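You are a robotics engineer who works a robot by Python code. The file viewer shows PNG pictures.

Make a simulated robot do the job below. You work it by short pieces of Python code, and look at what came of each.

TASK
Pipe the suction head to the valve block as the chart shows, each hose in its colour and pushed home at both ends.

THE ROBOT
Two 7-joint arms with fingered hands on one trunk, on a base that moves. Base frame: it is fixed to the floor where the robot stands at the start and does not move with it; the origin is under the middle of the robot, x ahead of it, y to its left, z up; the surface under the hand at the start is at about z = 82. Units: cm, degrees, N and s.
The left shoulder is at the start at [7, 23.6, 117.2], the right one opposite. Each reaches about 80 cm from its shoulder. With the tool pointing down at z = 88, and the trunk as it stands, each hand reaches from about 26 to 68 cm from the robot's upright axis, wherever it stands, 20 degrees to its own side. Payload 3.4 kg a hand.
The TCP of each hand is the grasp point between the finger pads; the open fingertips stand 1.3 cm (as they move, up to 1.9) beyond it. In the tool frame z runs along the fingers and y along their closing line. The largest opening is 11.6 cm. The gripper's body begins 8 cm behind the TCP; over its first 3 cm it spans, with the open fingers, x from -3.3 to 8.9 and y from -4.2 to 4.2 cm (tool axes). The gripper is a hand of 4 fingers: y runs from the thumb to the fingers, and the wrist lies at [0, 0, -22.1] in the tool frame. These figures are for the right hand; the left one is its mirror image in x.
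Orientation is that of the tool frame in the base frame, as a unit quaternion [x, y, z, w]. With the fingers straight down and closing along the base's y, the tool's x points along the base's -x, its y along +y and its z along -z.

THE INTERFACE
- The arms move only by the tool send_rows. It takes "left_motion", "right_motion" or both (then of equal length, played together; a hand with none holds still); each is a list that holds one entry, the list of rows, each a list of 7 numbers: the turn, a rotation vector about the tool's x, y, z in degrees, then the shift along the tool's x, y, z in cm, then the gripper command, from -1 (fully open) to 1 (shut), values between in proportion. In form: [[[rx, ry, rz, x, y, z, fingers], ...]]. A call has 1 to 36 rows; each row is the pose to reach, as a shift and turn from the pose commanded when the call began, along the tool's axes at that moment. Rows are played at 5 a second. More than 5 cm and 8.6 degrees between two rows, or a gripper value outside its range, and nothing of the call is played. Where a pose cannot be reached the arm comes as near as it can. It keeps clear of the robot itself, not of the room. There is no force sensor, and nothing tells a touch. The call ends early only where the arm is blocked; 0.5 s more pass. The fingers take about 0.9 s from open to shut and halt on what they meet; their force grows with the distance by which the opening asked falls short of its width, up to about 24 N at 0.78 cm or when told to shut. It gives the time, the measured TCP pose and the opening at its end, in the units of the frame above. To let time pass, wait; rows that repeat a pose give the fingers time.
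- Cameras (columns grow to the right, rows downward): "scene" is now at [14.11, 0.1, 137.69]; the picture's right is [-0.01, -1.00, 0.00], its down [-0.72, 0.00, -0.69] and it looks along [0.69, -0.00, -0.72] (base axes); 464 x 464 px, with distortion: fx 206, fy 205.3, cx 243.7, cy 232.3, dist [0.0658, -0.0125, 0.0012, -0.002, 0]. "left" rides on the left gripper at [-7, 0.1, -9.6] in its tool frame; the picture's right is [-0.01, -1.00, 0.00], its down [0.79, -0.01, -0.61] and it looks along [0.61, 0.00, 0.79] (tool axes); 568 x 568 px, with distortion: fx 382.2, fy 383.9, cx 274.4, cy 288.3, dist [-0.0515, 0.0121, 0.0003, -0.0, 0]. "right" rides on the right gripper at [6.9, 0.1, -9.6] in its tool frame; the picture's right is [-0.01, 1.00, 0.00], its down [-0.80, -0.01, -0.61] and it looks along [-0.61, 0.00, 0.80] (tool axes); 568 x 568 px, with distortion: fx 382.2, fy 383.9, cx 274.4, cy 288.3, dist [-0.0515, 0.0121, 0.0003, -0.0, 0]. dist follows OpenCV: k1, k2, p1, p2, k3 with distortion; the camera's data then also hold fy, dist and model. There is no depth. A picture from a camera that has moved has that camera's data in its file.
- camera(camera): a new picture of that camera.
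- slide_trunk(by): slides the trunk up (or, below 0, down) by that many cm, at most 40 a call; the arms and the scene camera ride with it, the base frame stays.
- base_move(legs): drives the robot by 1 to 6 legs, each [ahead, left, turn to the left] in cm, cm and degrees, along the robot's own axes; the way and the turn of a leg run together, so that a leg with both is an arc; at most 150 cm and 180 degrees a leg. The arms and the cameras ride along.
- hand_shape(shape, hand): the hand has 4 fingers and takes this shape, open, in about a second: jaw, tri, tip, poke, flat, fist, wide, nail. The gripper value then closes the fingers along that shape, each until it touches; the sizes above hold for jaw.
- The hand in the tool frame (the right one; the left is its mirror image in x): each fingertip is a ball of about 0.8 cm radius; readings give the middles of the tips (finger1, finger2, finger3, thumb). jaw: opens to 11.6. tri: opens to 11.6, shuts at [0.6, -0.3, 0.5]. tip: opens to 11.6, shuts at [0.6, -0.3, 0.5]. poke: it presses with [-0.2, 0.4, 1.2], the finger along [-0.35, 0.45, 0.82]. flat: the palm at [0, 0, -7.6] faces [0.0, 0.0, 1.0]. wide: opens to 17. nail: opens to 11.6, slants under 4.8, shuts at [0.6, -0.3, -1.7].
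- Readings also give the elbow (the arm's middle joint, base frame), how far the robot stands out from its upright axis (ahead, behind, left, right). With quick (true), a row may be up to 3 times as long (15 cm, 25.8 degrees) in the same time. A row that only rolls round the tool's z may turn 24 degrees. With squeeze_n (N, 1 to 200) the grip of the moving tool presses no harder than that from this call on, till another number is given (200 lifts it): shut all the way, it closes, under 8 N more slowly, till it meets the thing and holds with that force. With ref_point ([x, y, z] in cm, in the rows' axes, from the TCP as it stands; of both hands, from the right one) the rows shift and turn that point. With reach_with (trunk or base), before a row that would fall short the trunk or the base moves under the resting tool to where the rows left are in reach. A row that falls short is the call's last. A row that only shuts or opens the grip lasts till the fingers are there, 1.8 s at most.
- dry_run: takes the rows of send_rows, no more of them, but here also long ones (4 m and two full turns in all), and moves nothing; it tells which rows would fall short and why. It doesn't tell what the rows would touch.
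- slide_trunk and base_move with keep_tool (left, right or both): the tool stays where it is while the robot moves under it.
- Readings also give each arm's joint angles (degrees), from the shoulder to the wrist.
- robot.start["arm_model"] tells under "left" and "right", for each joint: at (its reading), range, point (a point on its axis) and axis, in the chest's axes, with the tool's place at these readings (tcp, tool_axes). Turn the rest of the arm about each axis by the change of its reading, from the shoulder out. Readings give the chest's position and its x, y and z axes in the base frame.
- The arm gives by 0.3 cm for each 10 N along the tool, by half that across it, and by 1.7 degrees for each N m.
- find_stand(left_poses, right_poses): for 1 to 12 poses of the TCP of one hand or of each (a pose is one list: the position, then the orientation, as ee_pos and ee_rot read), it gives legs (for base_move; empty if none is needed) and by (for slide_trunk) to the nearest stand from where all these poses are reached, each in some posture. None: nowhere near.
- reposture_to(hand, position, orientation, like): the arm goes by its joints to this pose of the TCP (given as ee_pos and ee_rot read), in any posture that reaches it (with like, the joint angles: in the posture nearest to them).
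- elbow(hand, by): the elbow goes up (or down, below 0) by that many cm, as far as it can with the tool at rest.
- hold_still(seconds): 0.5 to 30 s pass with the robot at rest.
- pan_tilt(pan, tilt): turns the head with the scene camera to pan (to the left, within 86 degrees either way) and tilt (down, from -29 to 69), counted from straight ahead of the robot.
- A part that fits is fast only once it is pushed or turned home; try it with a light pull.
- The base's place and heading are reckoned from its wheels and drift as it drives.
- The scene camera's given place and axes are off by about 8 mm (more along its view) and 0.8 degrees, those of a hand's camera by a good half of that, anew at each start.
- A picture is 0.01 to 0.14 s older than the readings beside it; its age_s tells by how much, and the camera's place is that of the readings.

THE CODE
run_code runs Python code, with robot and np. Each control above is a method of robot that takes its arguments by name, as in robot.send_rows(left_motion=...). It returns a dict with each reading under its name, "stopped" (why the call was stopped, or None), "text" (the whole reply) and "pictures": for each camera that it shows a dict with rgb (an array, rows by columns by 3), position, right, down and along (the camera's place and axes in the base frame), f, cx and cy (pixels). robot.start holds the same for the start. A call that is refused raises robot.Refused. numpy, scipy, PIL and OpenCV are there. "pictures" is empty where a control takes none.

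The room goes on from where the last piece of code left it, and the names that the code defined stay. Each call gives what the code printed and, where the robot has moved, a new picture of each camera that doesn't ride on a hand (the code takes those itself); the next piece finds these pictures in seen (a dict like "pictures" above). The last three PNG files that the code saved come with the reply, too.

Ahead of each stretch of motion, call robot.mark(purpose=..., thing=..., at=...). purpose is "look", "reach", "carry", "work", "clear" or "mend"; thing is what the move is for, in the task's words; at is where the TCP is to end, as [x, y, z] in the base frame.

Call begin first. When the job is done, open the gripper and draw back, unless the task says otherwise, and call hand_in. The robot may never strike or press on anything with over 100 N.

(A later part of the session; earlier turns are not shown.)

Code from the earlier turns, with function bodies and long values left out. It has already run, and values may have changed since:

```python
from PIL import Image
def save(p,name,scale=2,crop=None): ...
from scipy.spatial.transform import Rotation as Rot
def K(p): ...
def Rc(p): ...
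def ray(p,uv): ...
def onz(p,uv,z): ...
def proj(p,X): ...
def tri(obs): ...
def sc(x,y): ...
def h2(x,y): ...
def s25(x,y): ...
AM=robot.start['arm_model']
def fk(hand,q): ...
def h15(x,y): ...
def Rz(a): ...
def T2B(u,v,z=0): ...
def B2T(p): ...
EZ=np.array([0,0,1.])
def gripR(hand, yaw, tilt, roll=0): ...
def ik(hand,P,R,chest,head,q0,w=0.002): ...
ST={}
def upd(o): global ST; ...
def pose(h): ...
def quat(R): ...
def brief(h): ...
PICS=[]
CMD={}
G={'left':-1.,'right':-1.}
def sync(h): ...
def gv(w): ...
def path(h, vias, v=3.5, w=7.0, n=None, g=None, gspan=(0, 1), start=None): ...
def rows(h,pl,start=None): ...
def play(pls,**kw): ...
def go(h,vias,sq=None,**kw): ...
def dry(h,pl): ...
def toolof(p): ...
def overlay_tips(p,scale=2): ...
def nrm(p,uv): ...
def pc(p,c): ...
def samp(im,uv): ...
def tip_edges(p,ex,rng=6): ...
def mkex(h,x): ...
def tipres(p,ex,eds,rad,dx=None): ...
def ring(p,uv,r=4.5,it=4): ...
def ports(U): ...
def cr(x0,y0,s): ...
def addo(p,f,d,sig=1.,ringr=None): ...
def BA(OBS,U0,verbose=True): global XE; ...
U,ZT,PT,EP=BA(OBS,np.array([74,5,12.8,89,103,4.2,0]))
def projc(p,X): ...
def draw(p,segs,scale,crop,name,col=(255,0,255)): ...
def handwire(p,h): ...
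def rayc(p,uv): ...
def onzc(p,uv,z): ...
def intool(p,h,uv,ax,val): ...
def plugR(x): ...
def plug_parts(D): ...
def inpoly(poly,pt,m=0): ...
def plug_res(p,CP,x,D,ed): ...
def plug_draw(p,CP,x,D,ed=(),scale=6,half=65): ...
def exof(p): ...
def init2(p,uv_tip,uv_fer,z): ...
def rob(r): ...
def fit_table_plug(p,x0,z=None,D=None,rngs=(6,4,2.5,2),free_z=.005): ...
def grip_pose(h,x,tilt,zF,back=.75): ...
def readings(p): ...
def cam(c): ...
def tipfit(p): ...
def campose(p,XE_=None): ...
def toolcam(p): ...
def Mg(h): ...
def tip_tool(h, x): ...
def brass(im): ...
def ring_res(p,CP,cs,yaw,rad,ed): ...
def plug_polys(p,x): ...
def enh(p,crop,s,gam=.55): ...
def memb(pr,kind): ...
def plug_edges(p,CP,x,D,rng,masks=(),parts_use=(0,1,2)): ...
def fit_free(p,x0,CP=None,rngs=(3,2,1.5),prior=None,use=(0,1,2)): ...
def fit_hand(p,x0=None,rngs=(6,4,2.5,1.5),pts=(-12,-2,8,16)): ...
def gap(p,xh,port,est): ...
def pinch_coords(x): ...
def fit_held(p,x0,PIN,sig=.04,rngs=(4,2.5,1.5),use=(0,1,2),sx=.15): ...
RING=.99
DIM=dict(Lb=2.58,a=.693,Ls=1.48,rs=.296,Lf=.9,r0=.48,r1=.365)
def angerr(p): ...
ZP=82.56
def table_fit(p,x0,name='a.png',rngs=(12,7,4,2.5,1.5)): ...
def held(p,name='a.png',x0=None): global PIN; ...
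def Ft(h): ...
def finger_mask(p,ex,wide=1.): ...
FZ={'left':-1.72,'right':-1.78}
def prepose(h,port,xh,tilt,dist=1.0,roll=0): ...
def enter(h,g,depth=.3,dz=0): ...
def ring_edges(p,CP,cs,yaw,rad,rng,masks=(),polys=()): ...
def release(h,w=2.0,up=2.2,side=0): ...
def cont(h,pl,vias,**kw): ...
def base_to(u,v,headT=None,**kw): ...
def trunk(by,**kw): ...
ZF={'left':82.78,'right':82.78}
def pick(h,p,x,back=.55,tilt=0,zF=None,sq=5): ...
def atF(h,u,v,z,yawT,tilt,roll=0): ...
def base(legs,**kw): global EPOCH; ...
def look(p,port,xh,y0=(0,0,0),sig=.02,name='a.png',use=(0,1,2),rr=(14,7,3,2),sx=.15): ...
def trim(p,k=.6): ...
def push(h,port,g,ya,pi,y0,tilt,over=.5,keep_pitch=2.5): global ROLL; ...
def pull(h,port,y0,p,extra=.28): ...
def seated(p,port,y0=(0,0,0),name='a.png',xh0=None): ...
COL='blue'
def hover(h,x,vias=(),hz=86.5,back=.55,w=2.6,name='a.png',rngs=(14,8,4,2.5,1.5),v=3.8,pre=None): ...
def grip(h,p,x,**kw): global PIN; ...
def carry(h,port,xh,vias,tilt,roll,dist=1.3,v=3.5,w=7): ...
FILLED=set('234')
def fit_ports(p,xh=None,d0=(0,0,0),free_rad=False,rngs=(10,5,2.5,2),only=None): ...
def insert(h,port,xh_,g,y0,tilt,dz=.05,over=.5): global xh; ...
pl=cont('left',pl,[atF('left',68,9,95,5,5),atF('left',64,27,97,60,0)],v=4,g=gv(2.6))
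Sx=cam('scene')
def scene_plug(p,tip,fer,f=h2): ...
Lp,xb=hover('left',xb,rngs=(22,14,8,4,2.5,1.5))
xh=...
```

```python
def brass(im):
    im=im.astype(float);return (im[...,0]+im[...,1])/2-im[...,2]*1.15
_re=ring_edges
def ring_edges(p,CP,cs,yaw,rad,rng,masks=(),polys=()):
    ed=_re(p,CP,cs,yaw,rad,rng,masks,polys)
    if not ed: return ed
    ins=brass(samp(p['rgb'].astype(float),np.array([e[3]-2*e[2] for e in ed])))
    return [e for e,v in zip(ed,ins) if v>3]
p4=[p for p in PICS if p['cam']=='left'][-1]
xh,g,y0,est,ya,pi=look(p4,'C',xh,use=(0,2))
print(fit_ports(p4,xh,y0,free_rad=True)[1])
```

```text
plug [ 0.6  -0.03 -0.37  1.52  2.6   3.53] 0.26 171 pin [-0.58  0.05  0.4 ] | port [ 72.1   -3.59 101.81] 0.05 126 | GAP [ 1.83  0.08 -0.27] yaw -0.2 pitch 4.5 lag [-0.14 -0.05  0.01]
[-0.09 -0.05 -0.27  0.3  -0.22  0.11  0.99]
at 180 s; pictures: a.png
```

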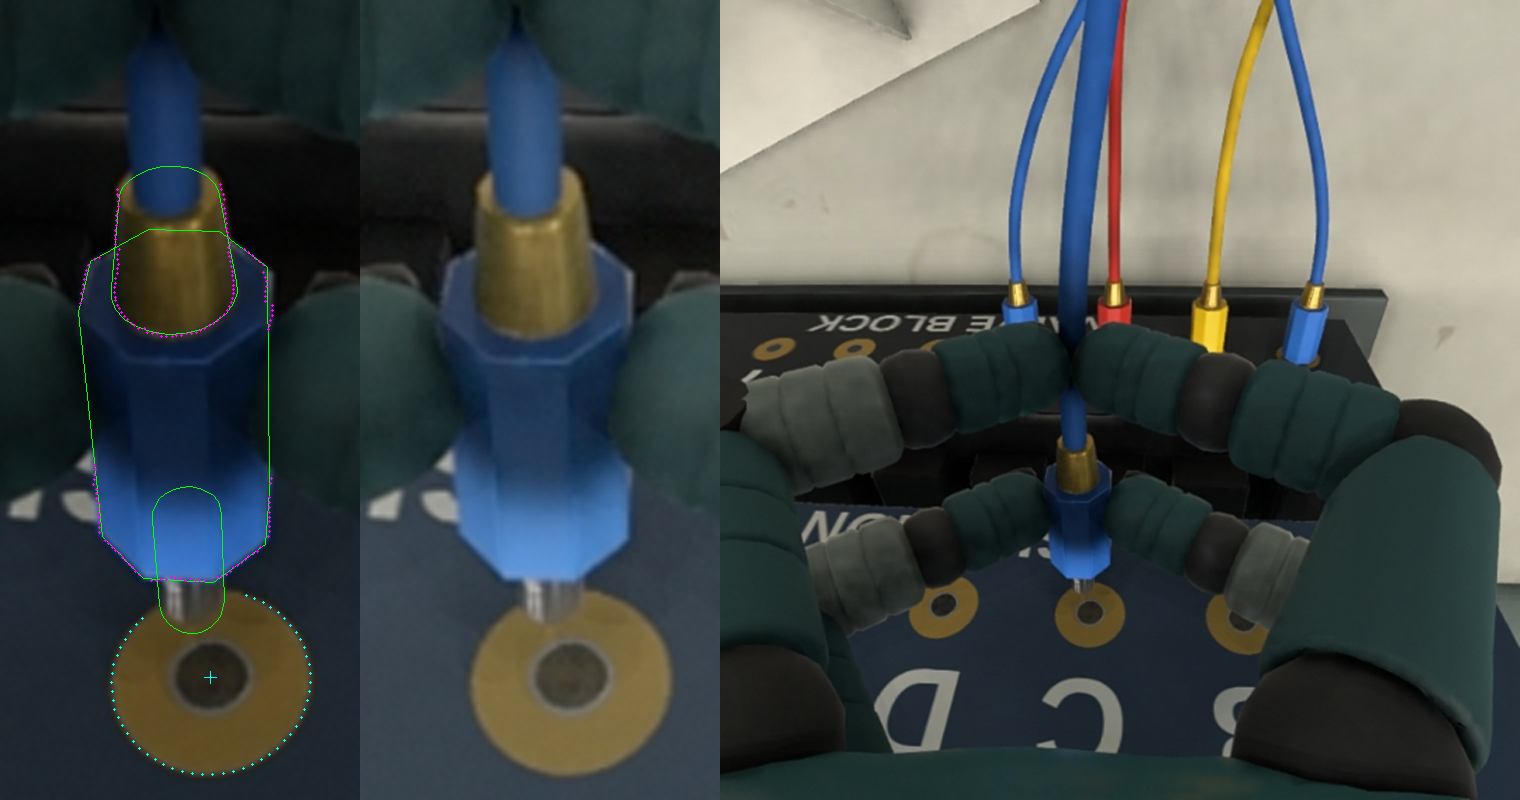

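```python
import time
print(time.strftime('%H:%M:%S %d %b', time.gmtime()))
print(COL, np.round(xh,2), np.round(g,2), np.round(y0,2), np.round(U,2))
ok,g,y0,ya,pi=insert('left','C',xh,g,y0,2)
print(ok)
save(pi,'/tmp/a.png',1.5)
```

```text
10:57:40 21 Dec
blue [ 0.6  -0.03 -0.37  1.52  2.6   3.53] [ 1.76  0.5  -0.27] [-0.1  -0.05 -0.27] [ 73.08   4.59  13.07  88.85 102.05   4.25   0.  ]
plug [ 0.55 -0.02 -0.39  2.16  1.34  2.04] 0.3 170 pin [-0.54  0.04  0.41] | port [ 72.03  -3.7  101.72] 0.12 234 | GAP [-0.03 -0.02 -0.12] yaw 0.4 pitch 3.3 lag [-0.43 -0.14  0.06]
NOT IN
False
Traceback (most recent call last):
  File "code75", line 6, in <module>
    save(pi,'/tmp/a.png',1.5)
    ~~~~^^^^^^^^^^^^^^^^^^^^^
  File "code1", line 10, in save
    Image.fromarray(im).save(name)
    ~~~~~~~~~~~~~~~~~~~~~~~~^^^^^^
OSError: cannot write mode F as PNG
at 181 s; pictures: scene, a.png
```

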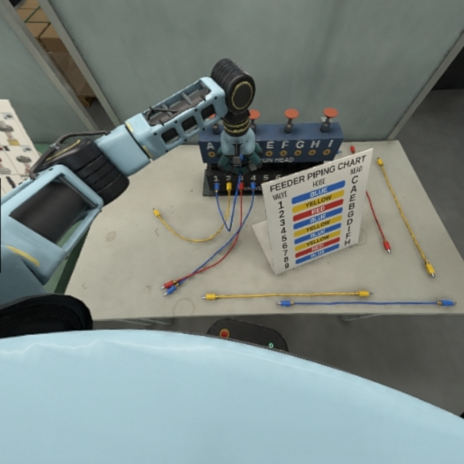

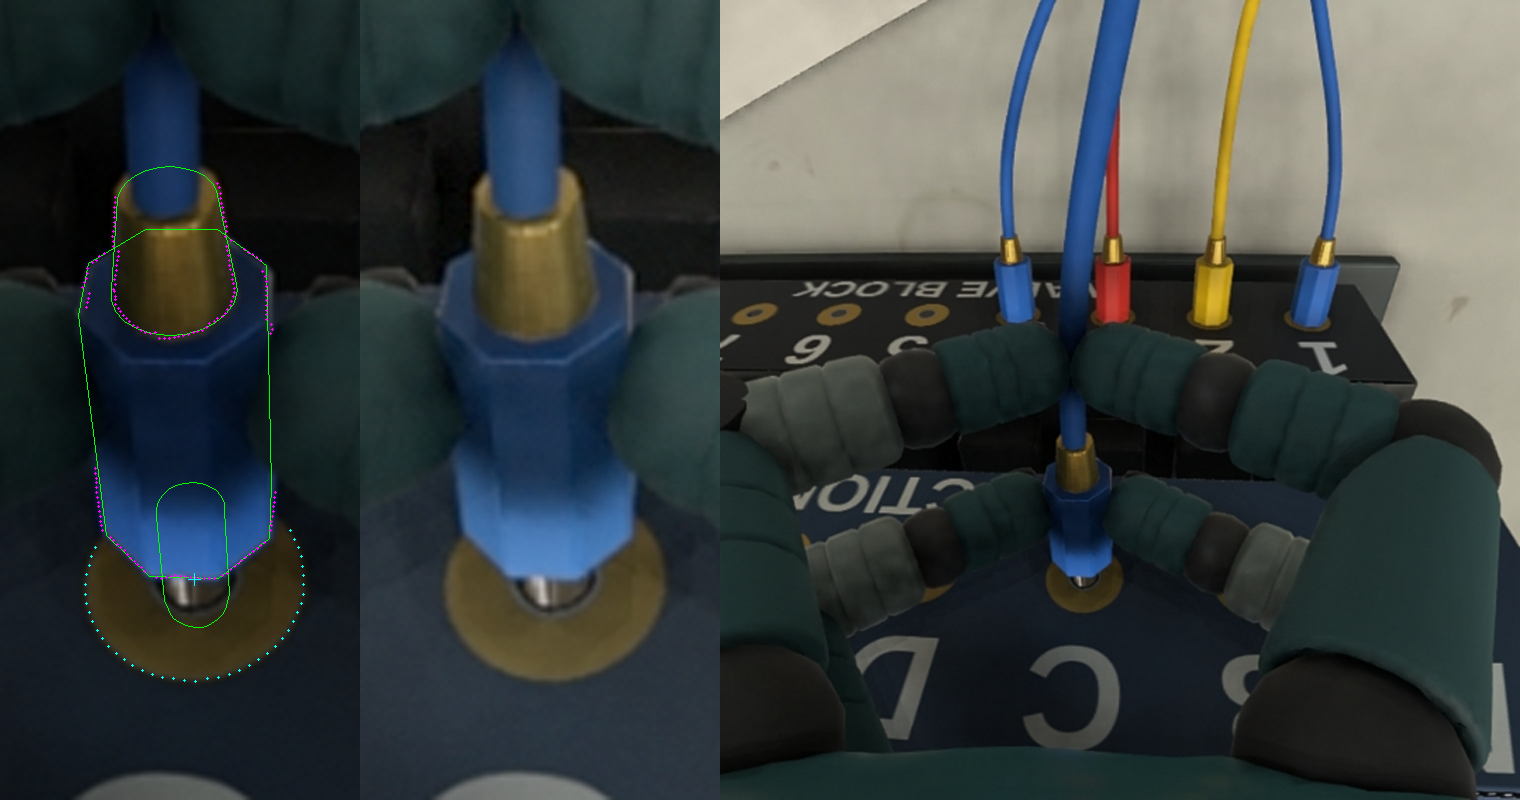

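```python
import inspect
p=cam('left')
xh,g,y0,est,ya,pi=look(p,'C',xh,y0,use=(0,2),rr=(6,3,2))
uv=projc(p,est['C'])[0].round().astype(int);print(uv)
Image.fromarray(enh(p,(uv[0]-35,uv[1]-35,uv[0]+35,uv[1]+35),12,.55)).save('b.png')
brief('left');print(DIM,RING)
print(B2T(readings(p)[0]-CMD['left'][0]), Rot.from_matrix(readings(p)[1]@CMD['left'][1].T).as_rotvec(degrees=True))
```

```text
plug [ 0.55 -0.02 -0.39  2.15  1.41  1.94] 0.3 170 pin [-0.54  0.04  0.41] | port [ 72.01  -3.7  101.73] 0.14 233 | GAP [-0.04 -0.02 -0.12] yaw 0.4 pitch 3.4 lag [-0.43 -0.14  0.06]
[258 409]
left T [ 67.24  -3.66 100.27] q [ 66.  23. -62.  76.  64. -96. -34.] w 0.27 elbowT [ 48.  22. 119.] chest [10.9, 0.08, 128.24] base [10.18, 0.17, 0.3] t 181.5
{'Lb': 2.58, 'a': 0.693, 'Ls': 1.48, 'rs': 0.296, 'Lf': 0.9, 'r0': 0.48, 'r1': 0.365} 0.99
[-0.43 -0.14  0.06] [-0.09 -0.08 -0.36]
at 181 s; pictures: a.png, b.png
```

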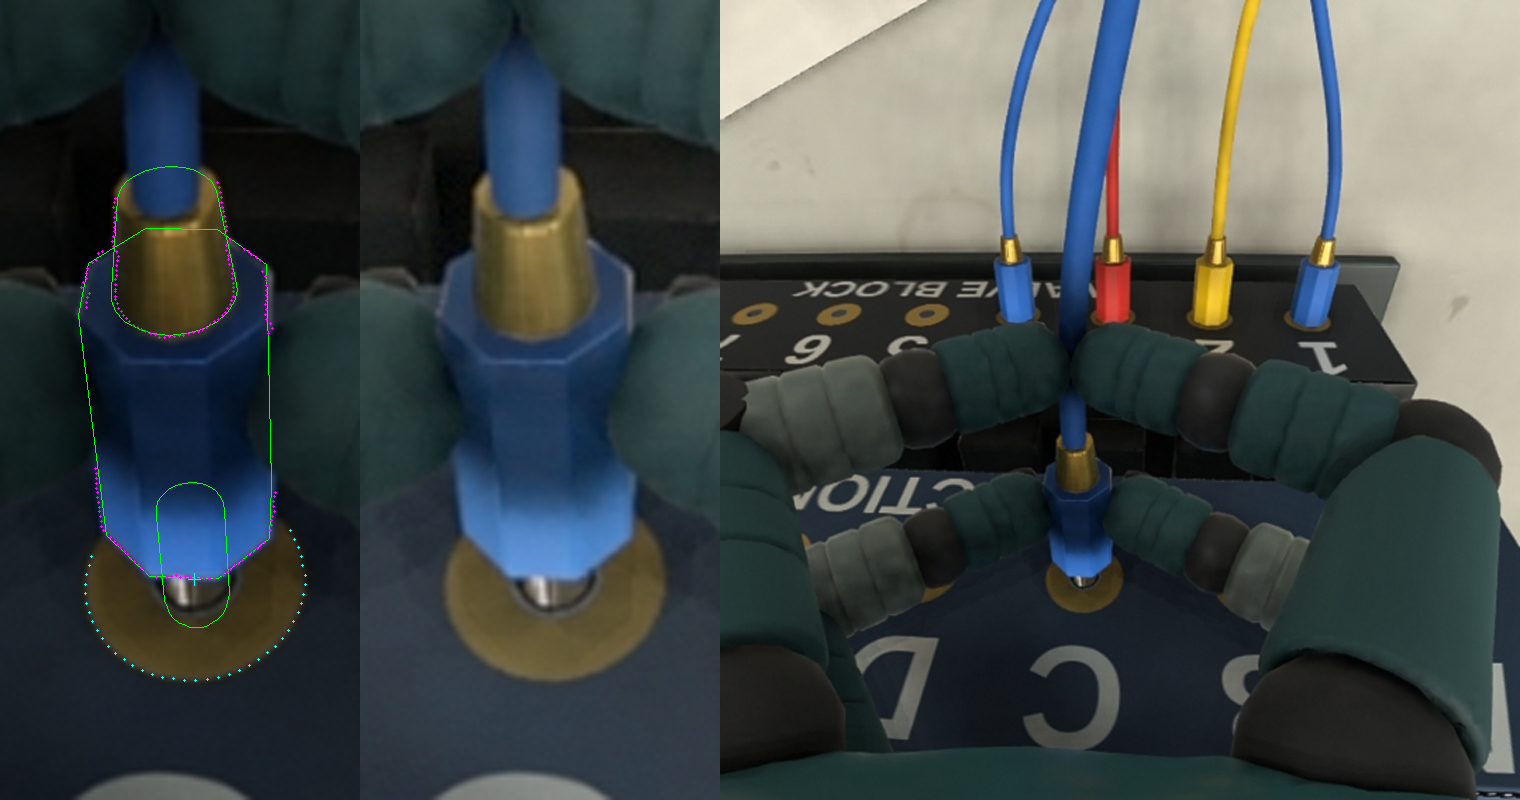

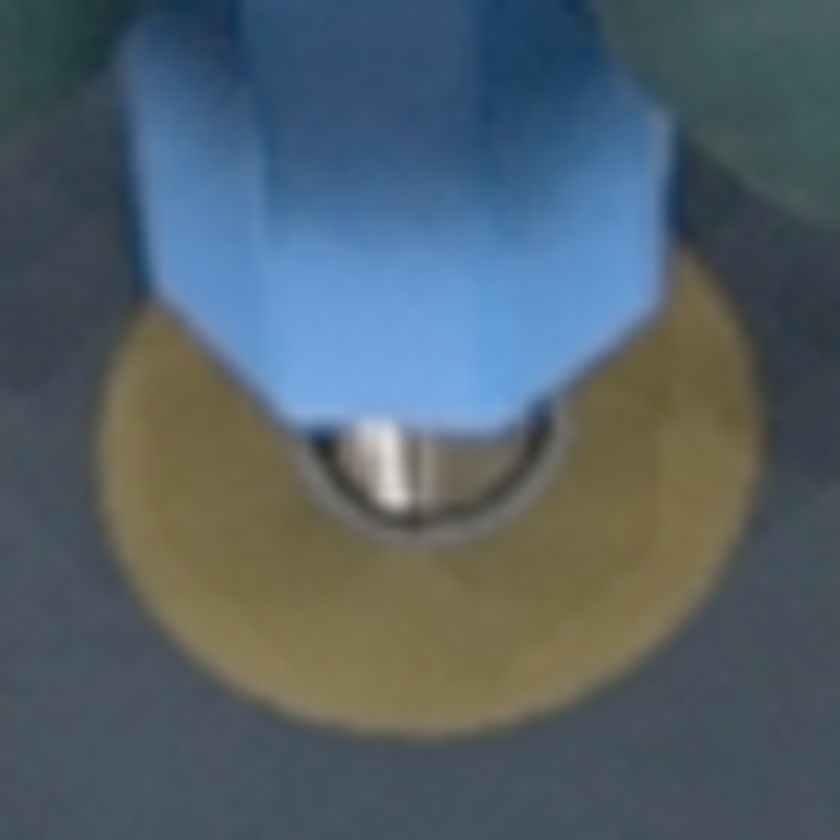

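```python
def finish(h,port,g,y0,ya,pi,tilt,over=.5):
    dep,y0,p=push(h,port,g,ya,pi,y0,tilt,over)
    if dep<1.08: print('NOT HOME');return False
    dep=pull(h,port,y0,p)
    if dep>1.08: FILLED.add(port);print('DONE',port)
    return dep>1.08
ok=finish('left','C',g,y0,ya,pi,2,over=.7)
```

```text
OFF left [-0.98 -0.38  0.23] 0.5357824892982543
time_s: 183.2
left_ee_pos: [67.47, 11.9, 100.44]
left_ee_rot: [0.995, 0.097, 0.023, 0.026]
left_gripper_width: 0.19
left_shape: nail
left_fingertips: [[-1.83, 0.67, -1.77], [1.86, 1.16, -1.8], [1.93, -1.27, -1.86], [-1.94, -0.56, -1.78]]
left_joint angles: [66.8, 21.0, -62.7, 70.1, 63.2, -95.1, -37.1]
left_elbow: [42.26, 31.1, 118.81]
right_ee_pos: [62.38, -6.12, 137.4]
right_ee_rot: [0.0, 1.0, 0.001, 0.0]
right_gripper_width: 2.35
right_shape: nail
right_fingertips: [[1.91, 2.04, -1.8], [-1.88, 1.98, -1.83], [-1.88, -1.95, -1.83], [1.91, -2.08, -1.76]]
right_joint angles: [130.6, -5.3, -114.3, 25.8, -47.5, 115.1, 121.9]
right_elbow: [38.78, -18.36, 144.94]
left joints allow a turn about the tool's z of: [130.0, -240.0]
trunk travel left (down, up): [-78.9, 15.1]
robot x, y, heading: [10.16, 0.17, 0.3]
stands out: [61.2, 26.3, 38.7, 29.4]
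chest position: [10.37, 0.06, 128.12]
chest axes: [[1.0, 0.0003, 0.0019], [-0.0003, 1.0, -0.0001], [-0.0019, 0.0001, 1.0]]
head pan, tilt: [12.0, 61.9]
DEPTH 1.20 side -0.00 30 plug [ 0.53 -0.04 -0.45  2.78  0.31  1.56] 164 yaw 1.0 pitch 2.4 lag [-1.05 -0.15  0.19]
DEPTH 1.19 side -0.00 32 plug [ 0.61 -0.03 -0.42  2.76  0.51  2.53] 163 yaw 1.1 pitch 2.6 lag [-0.24 -0.08  0.07]
DONE C
at 184 s; pictures: scene, b.png, c.png
```

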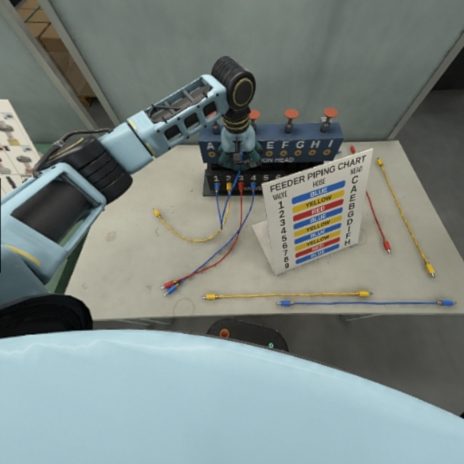

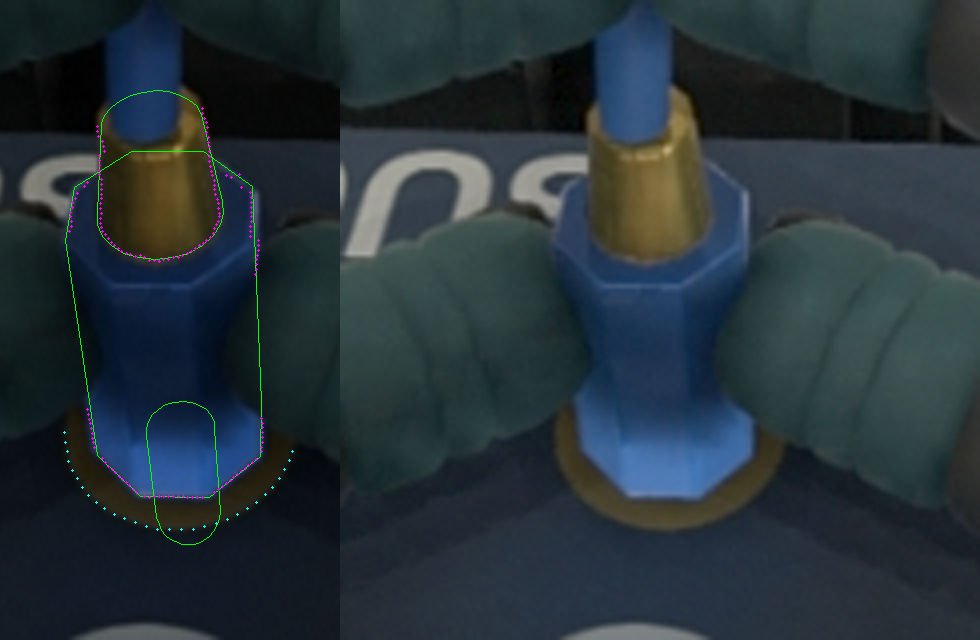

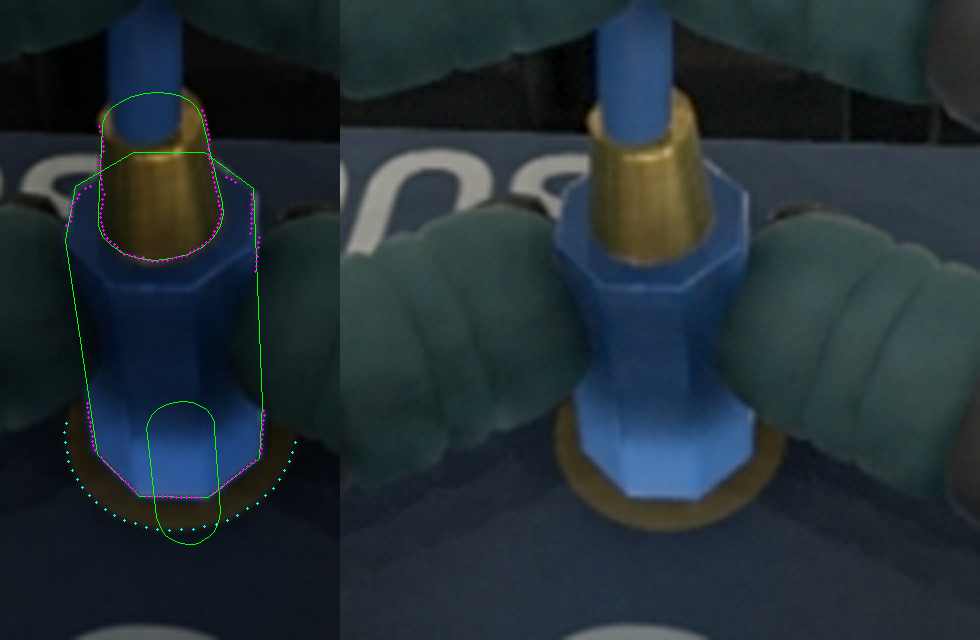

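```python
U[4]=101.8
Sx=cam('scene');save(Sx,'a.png',2)
Image.fromarray(enh(Sx,(140,170,280,310),7,.9)).save('b.png')
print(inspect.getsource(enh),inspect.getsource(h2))
```

```text
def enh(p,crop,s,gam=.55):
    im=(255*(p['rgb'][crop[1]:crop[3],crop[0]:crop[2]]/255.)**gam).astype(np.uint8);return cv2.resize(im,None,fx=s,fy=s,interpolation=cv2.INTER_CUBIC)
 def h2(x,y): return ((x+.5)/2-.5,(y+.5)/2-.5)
at 184 s; pictures: a.png, b.png
```

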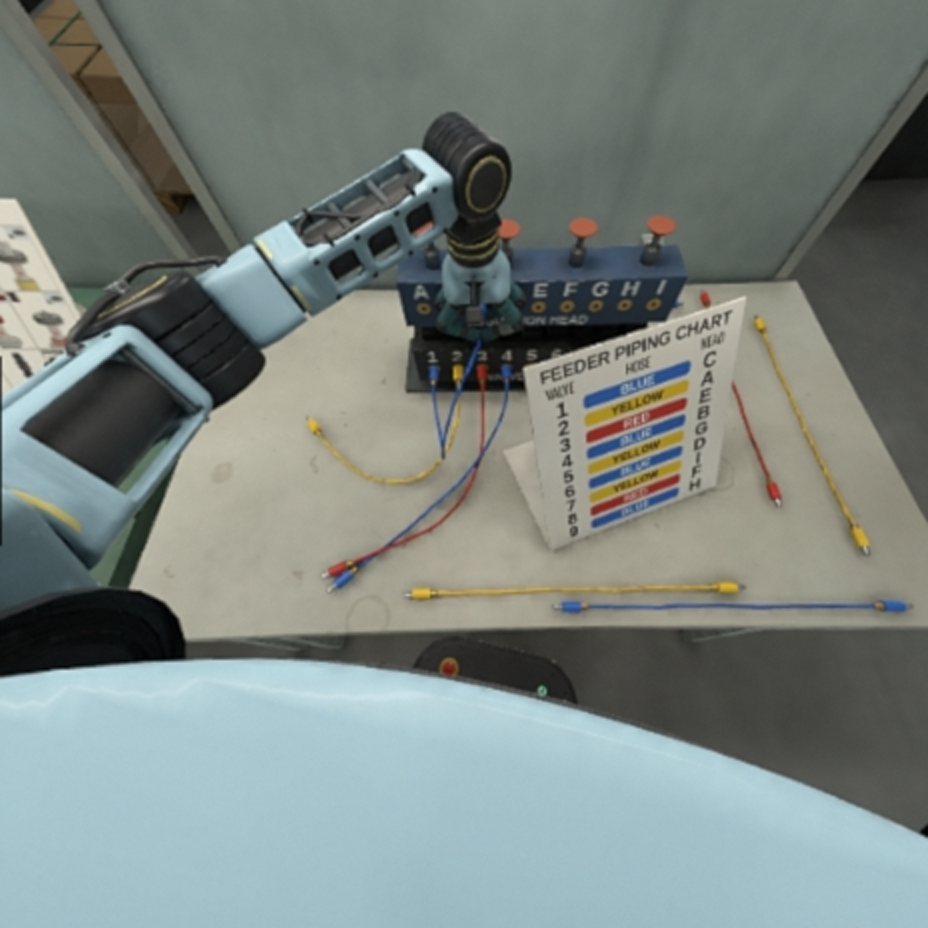

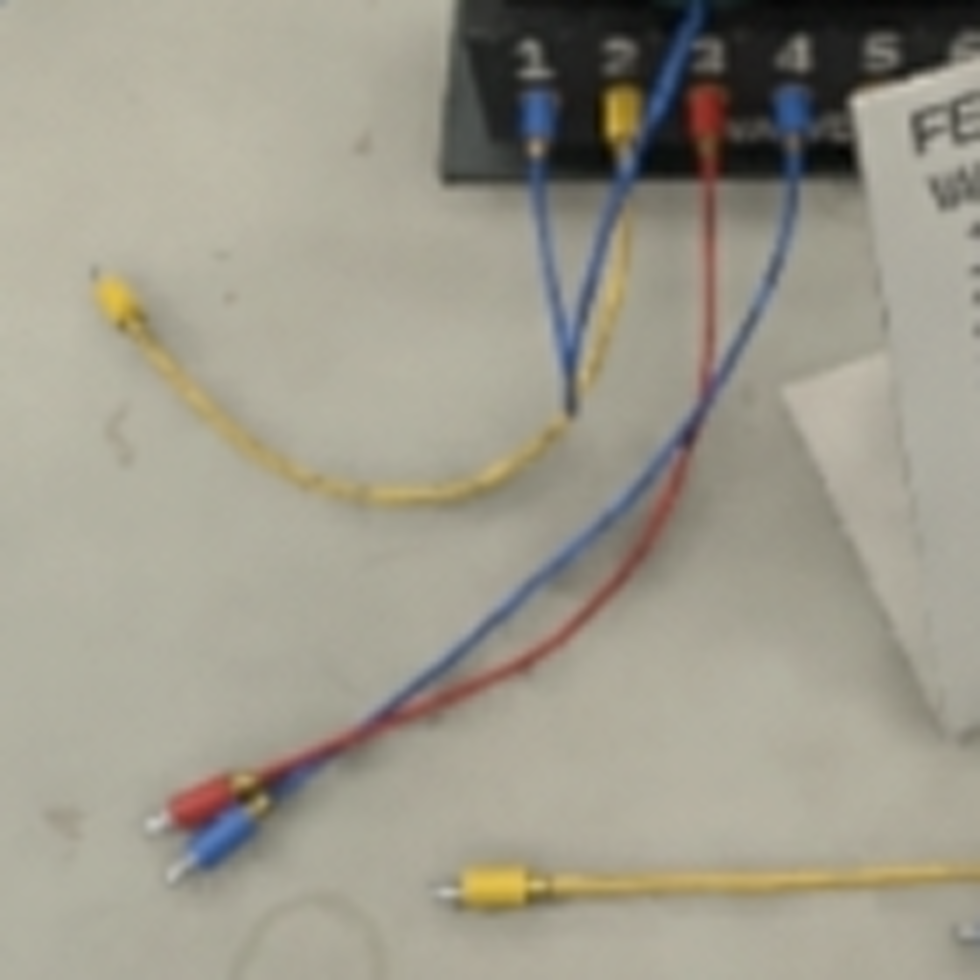

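```python
f7=lambda x,y:((x+.5)/7-.5+140,(y+.5)/7-.5+170)
x=scene_plug(Sx,(172,880),(268,797),f7);xr=scene_plug(Sx,(150,828),(258,778),f7)
COL='blue';h='left'
robot.mark(purpose='clear',thing='blue plug in port C',at=(CMD[h][0]+EZ*2.2).tolist())
pl=release(h,side=.2)
Ph,Rh=grip_pose(h,x,0,86.5,back=.55)
pl2=cont(h,pl,[atF(h,64,1,107,12,0),atF(h,50,13,101,75,0),(Ph,Rh)],v=4,g=gv(2.4))
print(len(pl2),dry(h,pl2))
```

```text
scene plug [37.7  17.45 82.56] yawT 134 len 4.8
scene plug [39.14 18.31 82.56] yawT 115 len 4.7
26 every row is in reach
left fingertips at the last pose, as now bent (base frame): [[36.8, 23.9, 86.6], [34.0, 26.4, 86.6], [32.6, 24.4, 86.6], [36.1, 22.8, 86.6]]
at 184 s; pictures: scene
```

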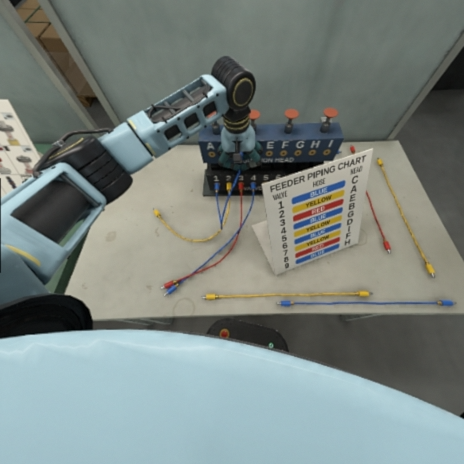

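```python
play({h:pl2[:4]})
robot.mark(purpose='reach',thing='free plug of the blue hose from valve 4',at=Ph.tolist())
play({h:pl2[4:]});brief(h);Lp=cam(h);print(trim(Lp,.5))
x=table_fit(Lp,x,'a.png',(22,14,8,4,2.5,1.5))
save(Lp,'b.png',1.5)
```

```text
left T [39.5  15.78 84.78] q [ 20.  74. -70. 136.  42. -71. 123.] w 2.33 elbowT [ 33.  43. 119.] chest [10.82, 0.2, 128.13] base [10.19, 0.17, 0.3] t 190.3
[0.01 0.08 0.08]
plug T [36.96 17.52 82.56] yawT 131.6 pitch 0.2 roll 0.3 res 0.11 209
at 190 s; pictures: scene, a.png, b.png
```

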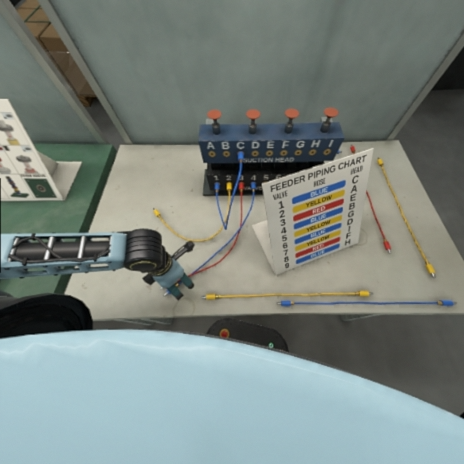

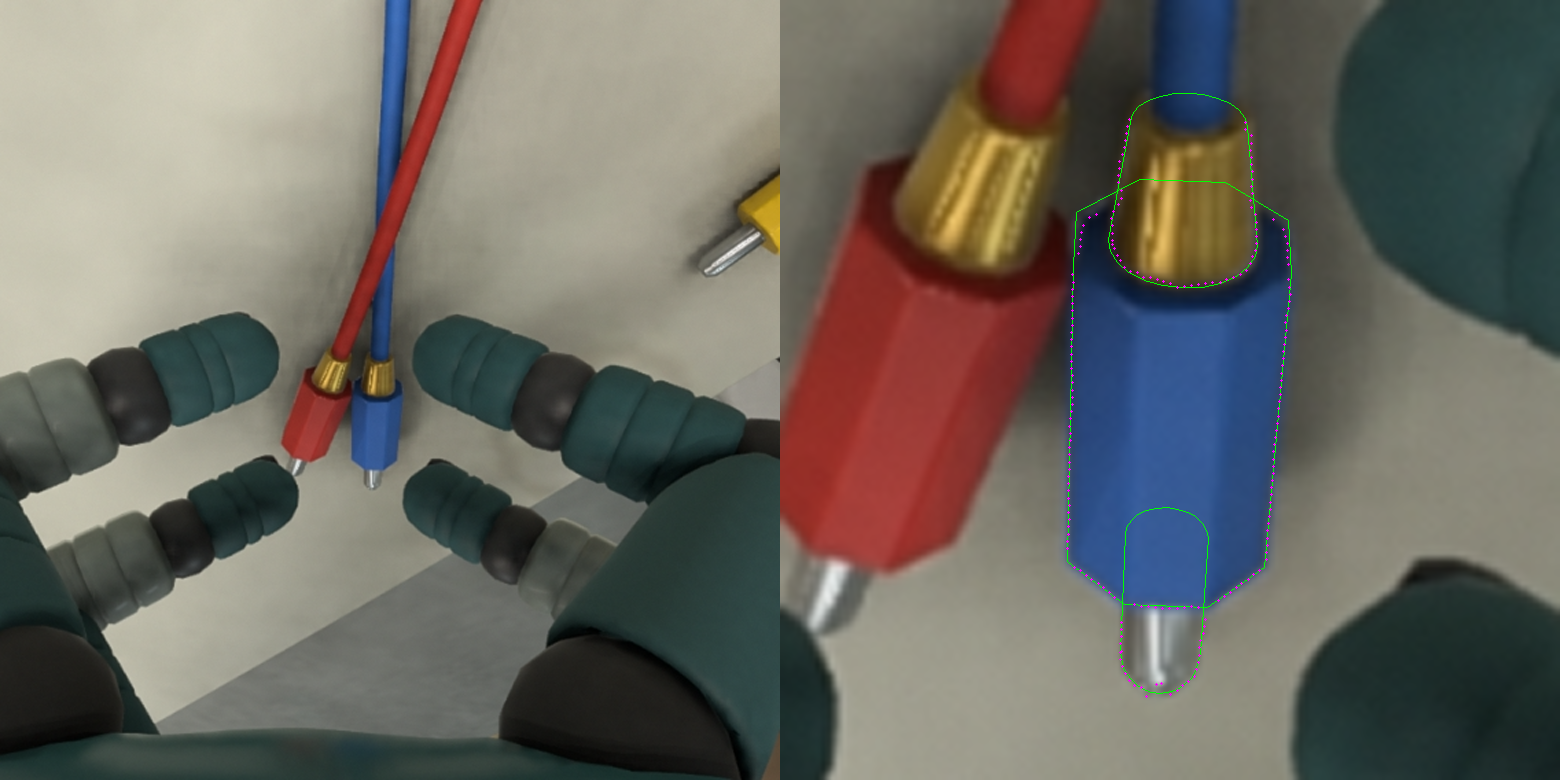

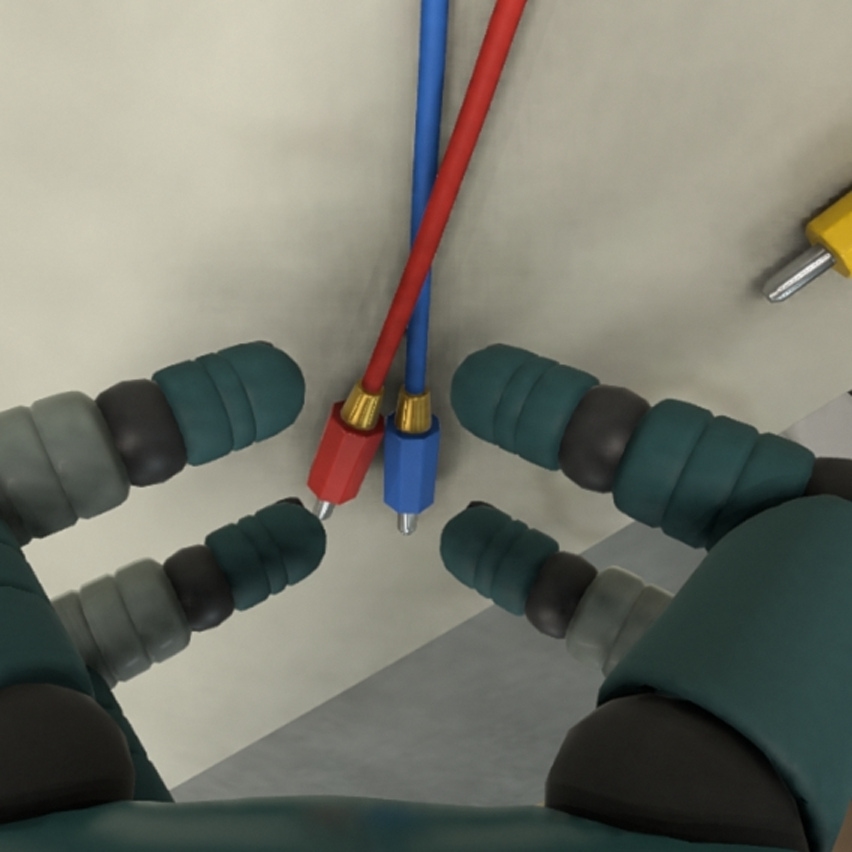

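```python
def hose_px(p,col,rows_,x0,x1):
    im=p['rgb'].astype(float);r,g_,b=im[...,0],im[...,1],im[...,2]
    m={'red':r-(g_+b)/2,'blue':b-(r+g_)/2,'yellow':(r+g_)/2-b-25}[col]
    out=[]
    for y in rows_:
        s=np.clip(m[y,x0:x1],0,None);k=s.argmax();w=np.clip(s/ (np.median(s[s>s.max()*.6])),0,1)*(abs(np.arange(len(s))-k)<25)*(s>12)
        out.append((x0+(w*np.arange(len(s))).sum()/w.sum(),y,w.sum()))
    return np.array(out)
for col in('red','blue'):
    a=hose_px(Lp,col,[2,30,60,90,120,200,230],200,400)
    for u_,v_,w_ in a: print(col,round(u_,1),v_,round(w_,1),B2T(onzc(Lp,(u_,v_),82.3)),B2T(onzc(Lp,(u_,v_),83.3)))
print('scene')
for n,pts in dict(red=[(258,778),(380,722),(450,694),(520,664),(570,628),(610,585),(650,535),(685,455),(708,380),(712,250)],blue=[(268,797),(380,712),(450,655),(520,598),(590,535),(650,470),(705,405),(770,290)]).items():
    for q in pts: print(n,B2T(onzc(Sx,f7(*q),82.3)),B2T(onzc(Sx,f7(*q),84.3)))
print(ZP,ZF,FZ)
```

```text
red 340.6 2.0 21.0 [42.69  9.09 82.3 ] [42.8   9.19 83.3 ]
red 330.9 30.0 21.0 [42.4   9.67 82.3 ] [42.53  9.73 83.3 ]
red 320.8 60.0 19.1 [42.07 10.34 82.3 ] [42.22 10.34 83.3 ]
red 309.9 90.0 18.0 [41.72 11.08 82.3 ] [41.9  11.01 83.3 ]
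red 299.0 120.0 16.8 [41.34 11.87 82.3 ] [41.56 11.74 83.3 ]
red 269.1 200.0 15.0 [40.2  14.38 82.3 ] [40.51 14.04 83.3 ]
red 257.6 230.0 14.8 [39.7 15.5 82.3] [40.05 15.07 83.3 ]
blue 289.3 2.0 16.4 [43.64 10.02 82.3 ] [43.67 10.04 83.3 ]
blue 287.9 30.0 16.1 [43.23 10.48 82.3 ] [43.29 10.47 83.3 ]
blue 285.9 60.0 14.8 [42.76 11.02 82.3 ] [42.86 10.96 83.3 ]
blue 283.8 90.0 14.3 [42.26 11.61 82.3 ] [42.4 11.5 83.3]
blue 281.4 120.0 12.1 [41.72 12.24 82.3 ] [41.91 12.08 83.3 ]
blue 282.1 200.0 7.2 [39.88 14.07 82.3 ] [40.22 13.76 83.3 ]
blue 278.0 230.0 11.8 [39.18 14.99 82.3 ] [39.57 14.6  83.3 ]
scene
red [40.09 16.52 82.3 ] [39.55 15.88 84.3 ]
red [42.43 11.51 82.3 ] [41.81 11.03 84.3 ]
red [43.62  8.51 82.3 ] [42.97  8.13 84.3 ]
red [44.95  5.45 82.3 ] [44.25  5.17 84.3 ]
red [46.63  3.24 82.3 ] [45.88  3.03 84.3 ]
red [48.71  1.44 82.3 ] [47.9   1.28 84.3 ]
red [51.23 -0.41 82.3 ] [50.33 -0.51 84.3 ]
red [55.49 -2.11 82.3 ] [54.46 -2.16 84.3 ]
red [59.74 -3.3  82.3 ] [58.57 -3.31 84.3 ]
red [67.73 -3.64 82.3 ] [66.31 -3.64 84.3 ]
blue [39.25 15.97 82.3 ] [38.74 15.35 84.3 ]
blue [42.88 11.55 82.3 ] [42.25 11.07 84.3 ]
blue [45.46  8.65 82.3 ] [44.75  8.26 84.3 ]
blue [48.16  5.61 82.3 ] [47.36  5.32 84.3 ]
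blue [51.3   2.44 82.3 ] [50.4   2.25 84.3 ]
blue [54.71 -0.4  82.3 ] [53.7 -0.5 84.3]
blue [58.29 -3.13 82.3 ] [57.17 -3.15 84.3 ]
blue [65.12 -6.62 82.3 ] [63.78 -6.53 84.3 ]
82.56 {'left': 82.78, 'right': 82.78} {'left': -1.72, 'right': -1.78}
at 190 s; pictures: none, as the robot has not moved
```

```python
xb=x.copy()
COL='red';xr=init2(Lp,h15(322,517),h15(372,388),ZP);xr=table_fit(Lp,xr,'a.png',(6,4,2.5,1.5));COL='blue'
db=Rz(xb[3])[:,0];nb=-Rz(xb[3])[:,1];dr=Rz(xr[3])[:,0];nr=-Rz(xr[3])[:,1]
for a in(1.29,2.2,2.77):
    q=xr[:3]+dr*a-xb[:3];print(a,'in blue frame',round(q@db,2),round(q@nb,2))
Fq=xr[:3]+dr*(2.2+3.8)+nr*.22;Fq[2]=82.72;Rq=gripR(h,xr[3],0);Pq=Fq-Rq@Ft(h)
Pq[:2]+=(CMD[h][0]-Lp['tool'][0])[:2]
pl=path(h,[(Pq+EZ*1.8,Rq),(Pq,Rq)],v=1.8,g=gv(1.25),gspan=(0,.5))
yT=139;c=np.array([35.1,13.5]);d=np.array([np.cos(np.radians(yT)),np.sin(np.radians(yT))]);e=c+d*6
Pe,Re=atF(h,e[0],e[1],82.85,yT,0)
pl3=cont(h,pl,[(Pq+EZ*3.3,Rq),(Pe+EZ*3.3,Re),(Pe,Re)],v=2)
print(B2T(Pq),B2T(Pe),dry(h,pl3));print(AM['left']['range'])
```

```text
plug T [38.42 18.54 82.56] yawT 113.7 pitch -0.5 roll 2.7 res 0.28 205
1.29 in blue frame 1.02 2.16
2.2 in blue frame 1.88 2.44
2.77 in blue frame 2.42 2.61
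[36.96 22.36 81.  ] [32.01 16.19 81.13] every row is in reach
left fingertips at the last pose, as now bent (base frame): [[30.2, 24.0, 82.8], [26.8, 25.8, 82.8], [24.9, 22.3, 82.8], [28.3, 20.5, 82.8]]
[[-66.0, 170.0], [-23.0, 147.0], [-147.0, 147.0], [2.0, 144.0], [-164.0, 164.0], [-115.0, 115.0], [-172.0, 172.0]]
at 190 s; pictures: scene, a.png
```

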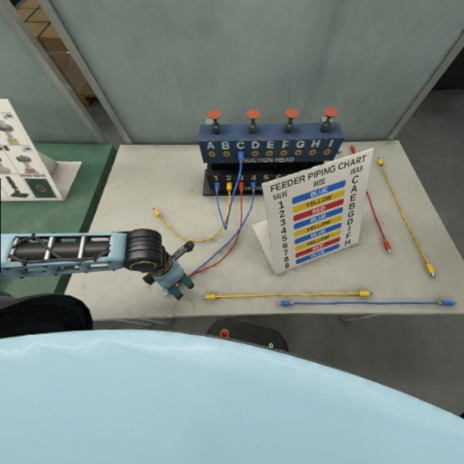

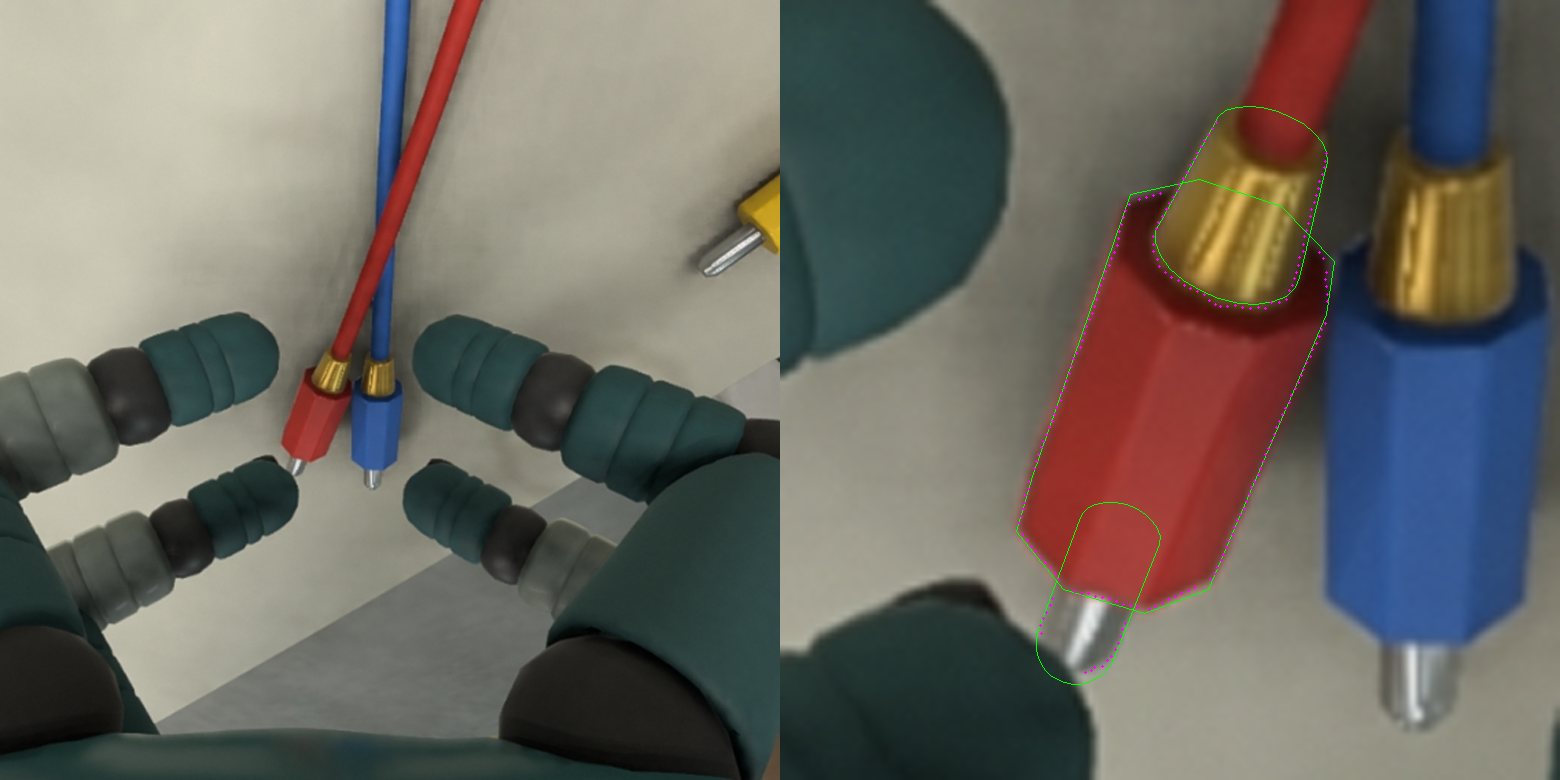

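```python
robot.mark(purpose='reach',thing='free red plug that lies across the blue hose',at=Pq.tolist())
play({h:pl},squeeze_n=5);brief(h);p=cam(h);print(B2T(readings(p)[0]-CMD[h][0]),ST[h+'_fingertips']);save(p,'a.png',1.5)
```

```text
left T [37.   22.35 81.03] q [ 14.  84. -75. 132.  36. -54. 102.] w 1.31 elbowT [ 31.  45. 123.] chest [10.8, 0.15, 128.17] base [10.18, 0.17, 0.3] t 192.6
[-0.   -0.01  0.06] [[-1.93, 1.33, -1.74], [1.89, 1.24, -1.73], [1.82, -1.33, -1.8], [-1.88, -1.41, -1.85]]
at 193 s; pictures: scene, a.png
```

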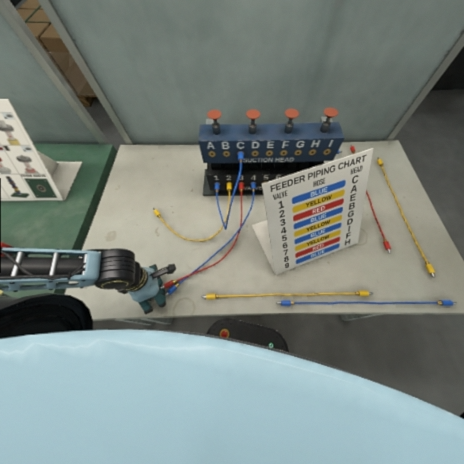

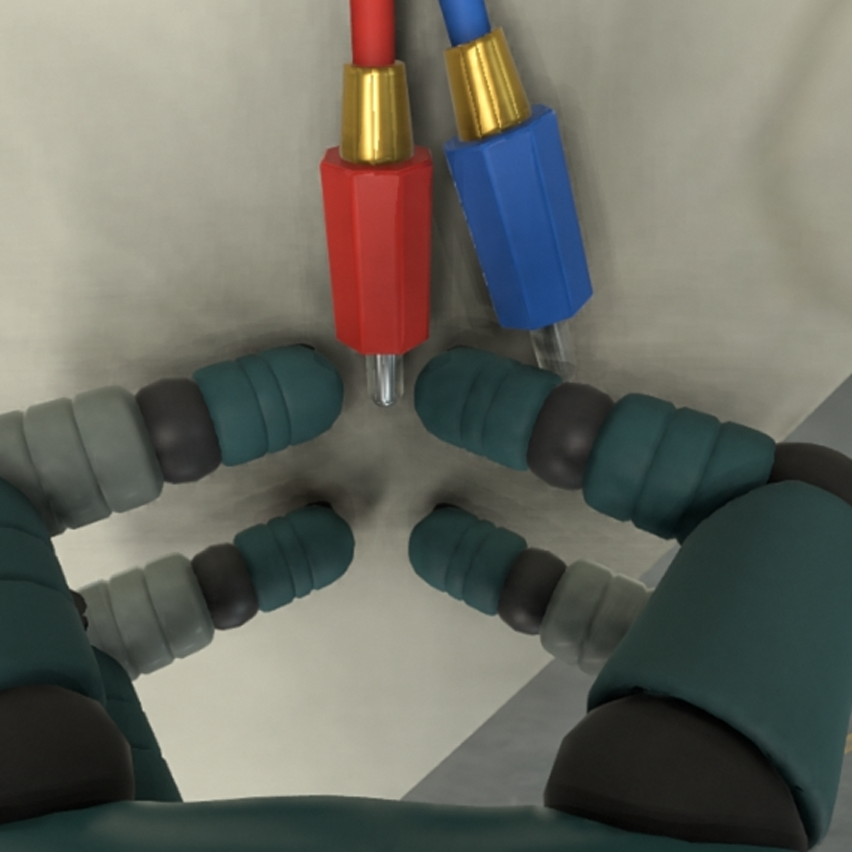

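```python
P,R=CMD[h];P=P-dr*.17-EZ*.05
play({h:[(P,R,G[h]),(P,R,1.)]},squeeze_n=5)
robot.mark(purpose='carry',thing='free red plug, off the blue hose',at=Pe.tolist())
go(h,[(P+EZ*3.3,R)],v=1.1)
p=cam(h);print(ST[h+'_fingertips']);save(p,'a.png',1.5)
```

```text
[[-1.91, 0.61, -1.73], [1.95, 0.61, -1.78], [1.91, -0.61, -1.78], [-2.0, -0.63, -1.93]]
at 196 s; pictures: scene, a.png
```

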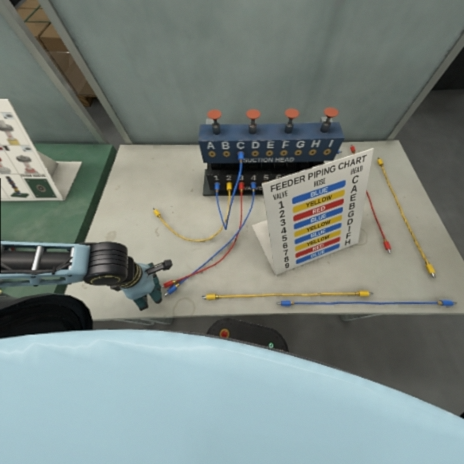

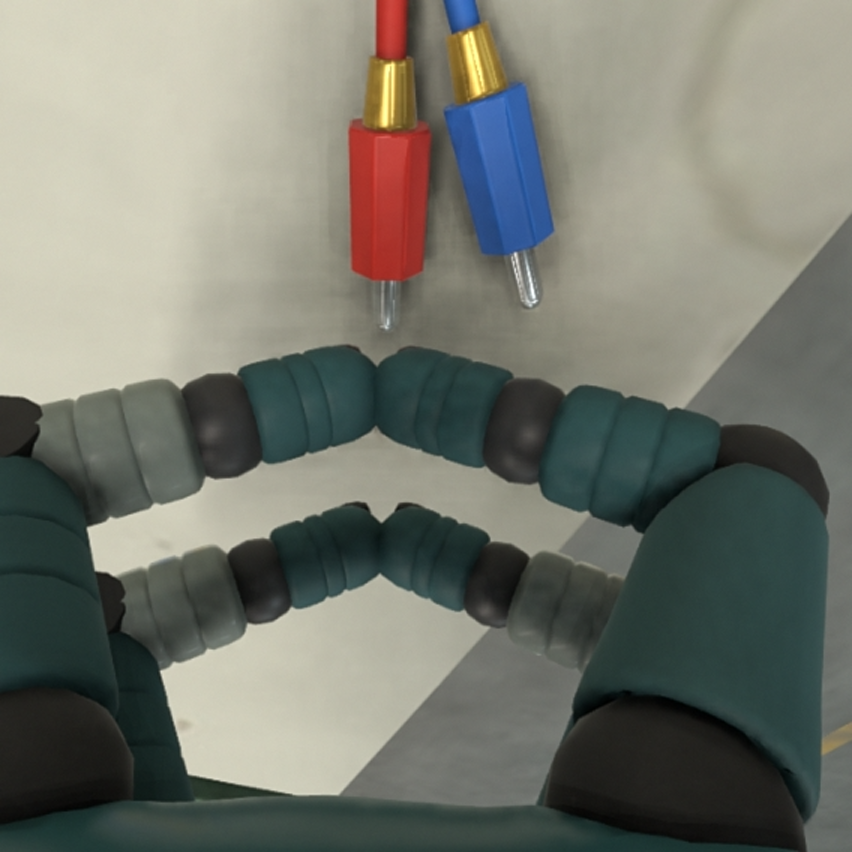

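```python
Lp=p
COL='red';xr2=table_fit(Lp,init2(Lp,h15(386,330),h15(391,58),ZP),'a.png',(8,4,2.5,1.5))
COL='blue';xb2=table_fit(Lp,init2(Lp,h15(532,306),h15(468,28),ZP),'b.png',(8,4,2.5,1.5))
print(B2T(xr2[:3]-xr[:3]),xr2[3]-xr[3],B2T(xb2[:3]-xb[:3]),xb2[3]-xb[3])
```

```text
plug T [38.62 18.64 82.56] yawT 111.4 pitch -0.4 roll -1.3 res 0.27 346
plug T [36.93 17.31 82.56] yawT 133.1 pitch 0.3 roll -1.9 res 0.19 369
[0.2  0.11 0.  ] -2.321348493561331 [-0.03 -0.21  0.  ] 1.4156725090132056
at 196 s; pictures: a.png, b.png
```

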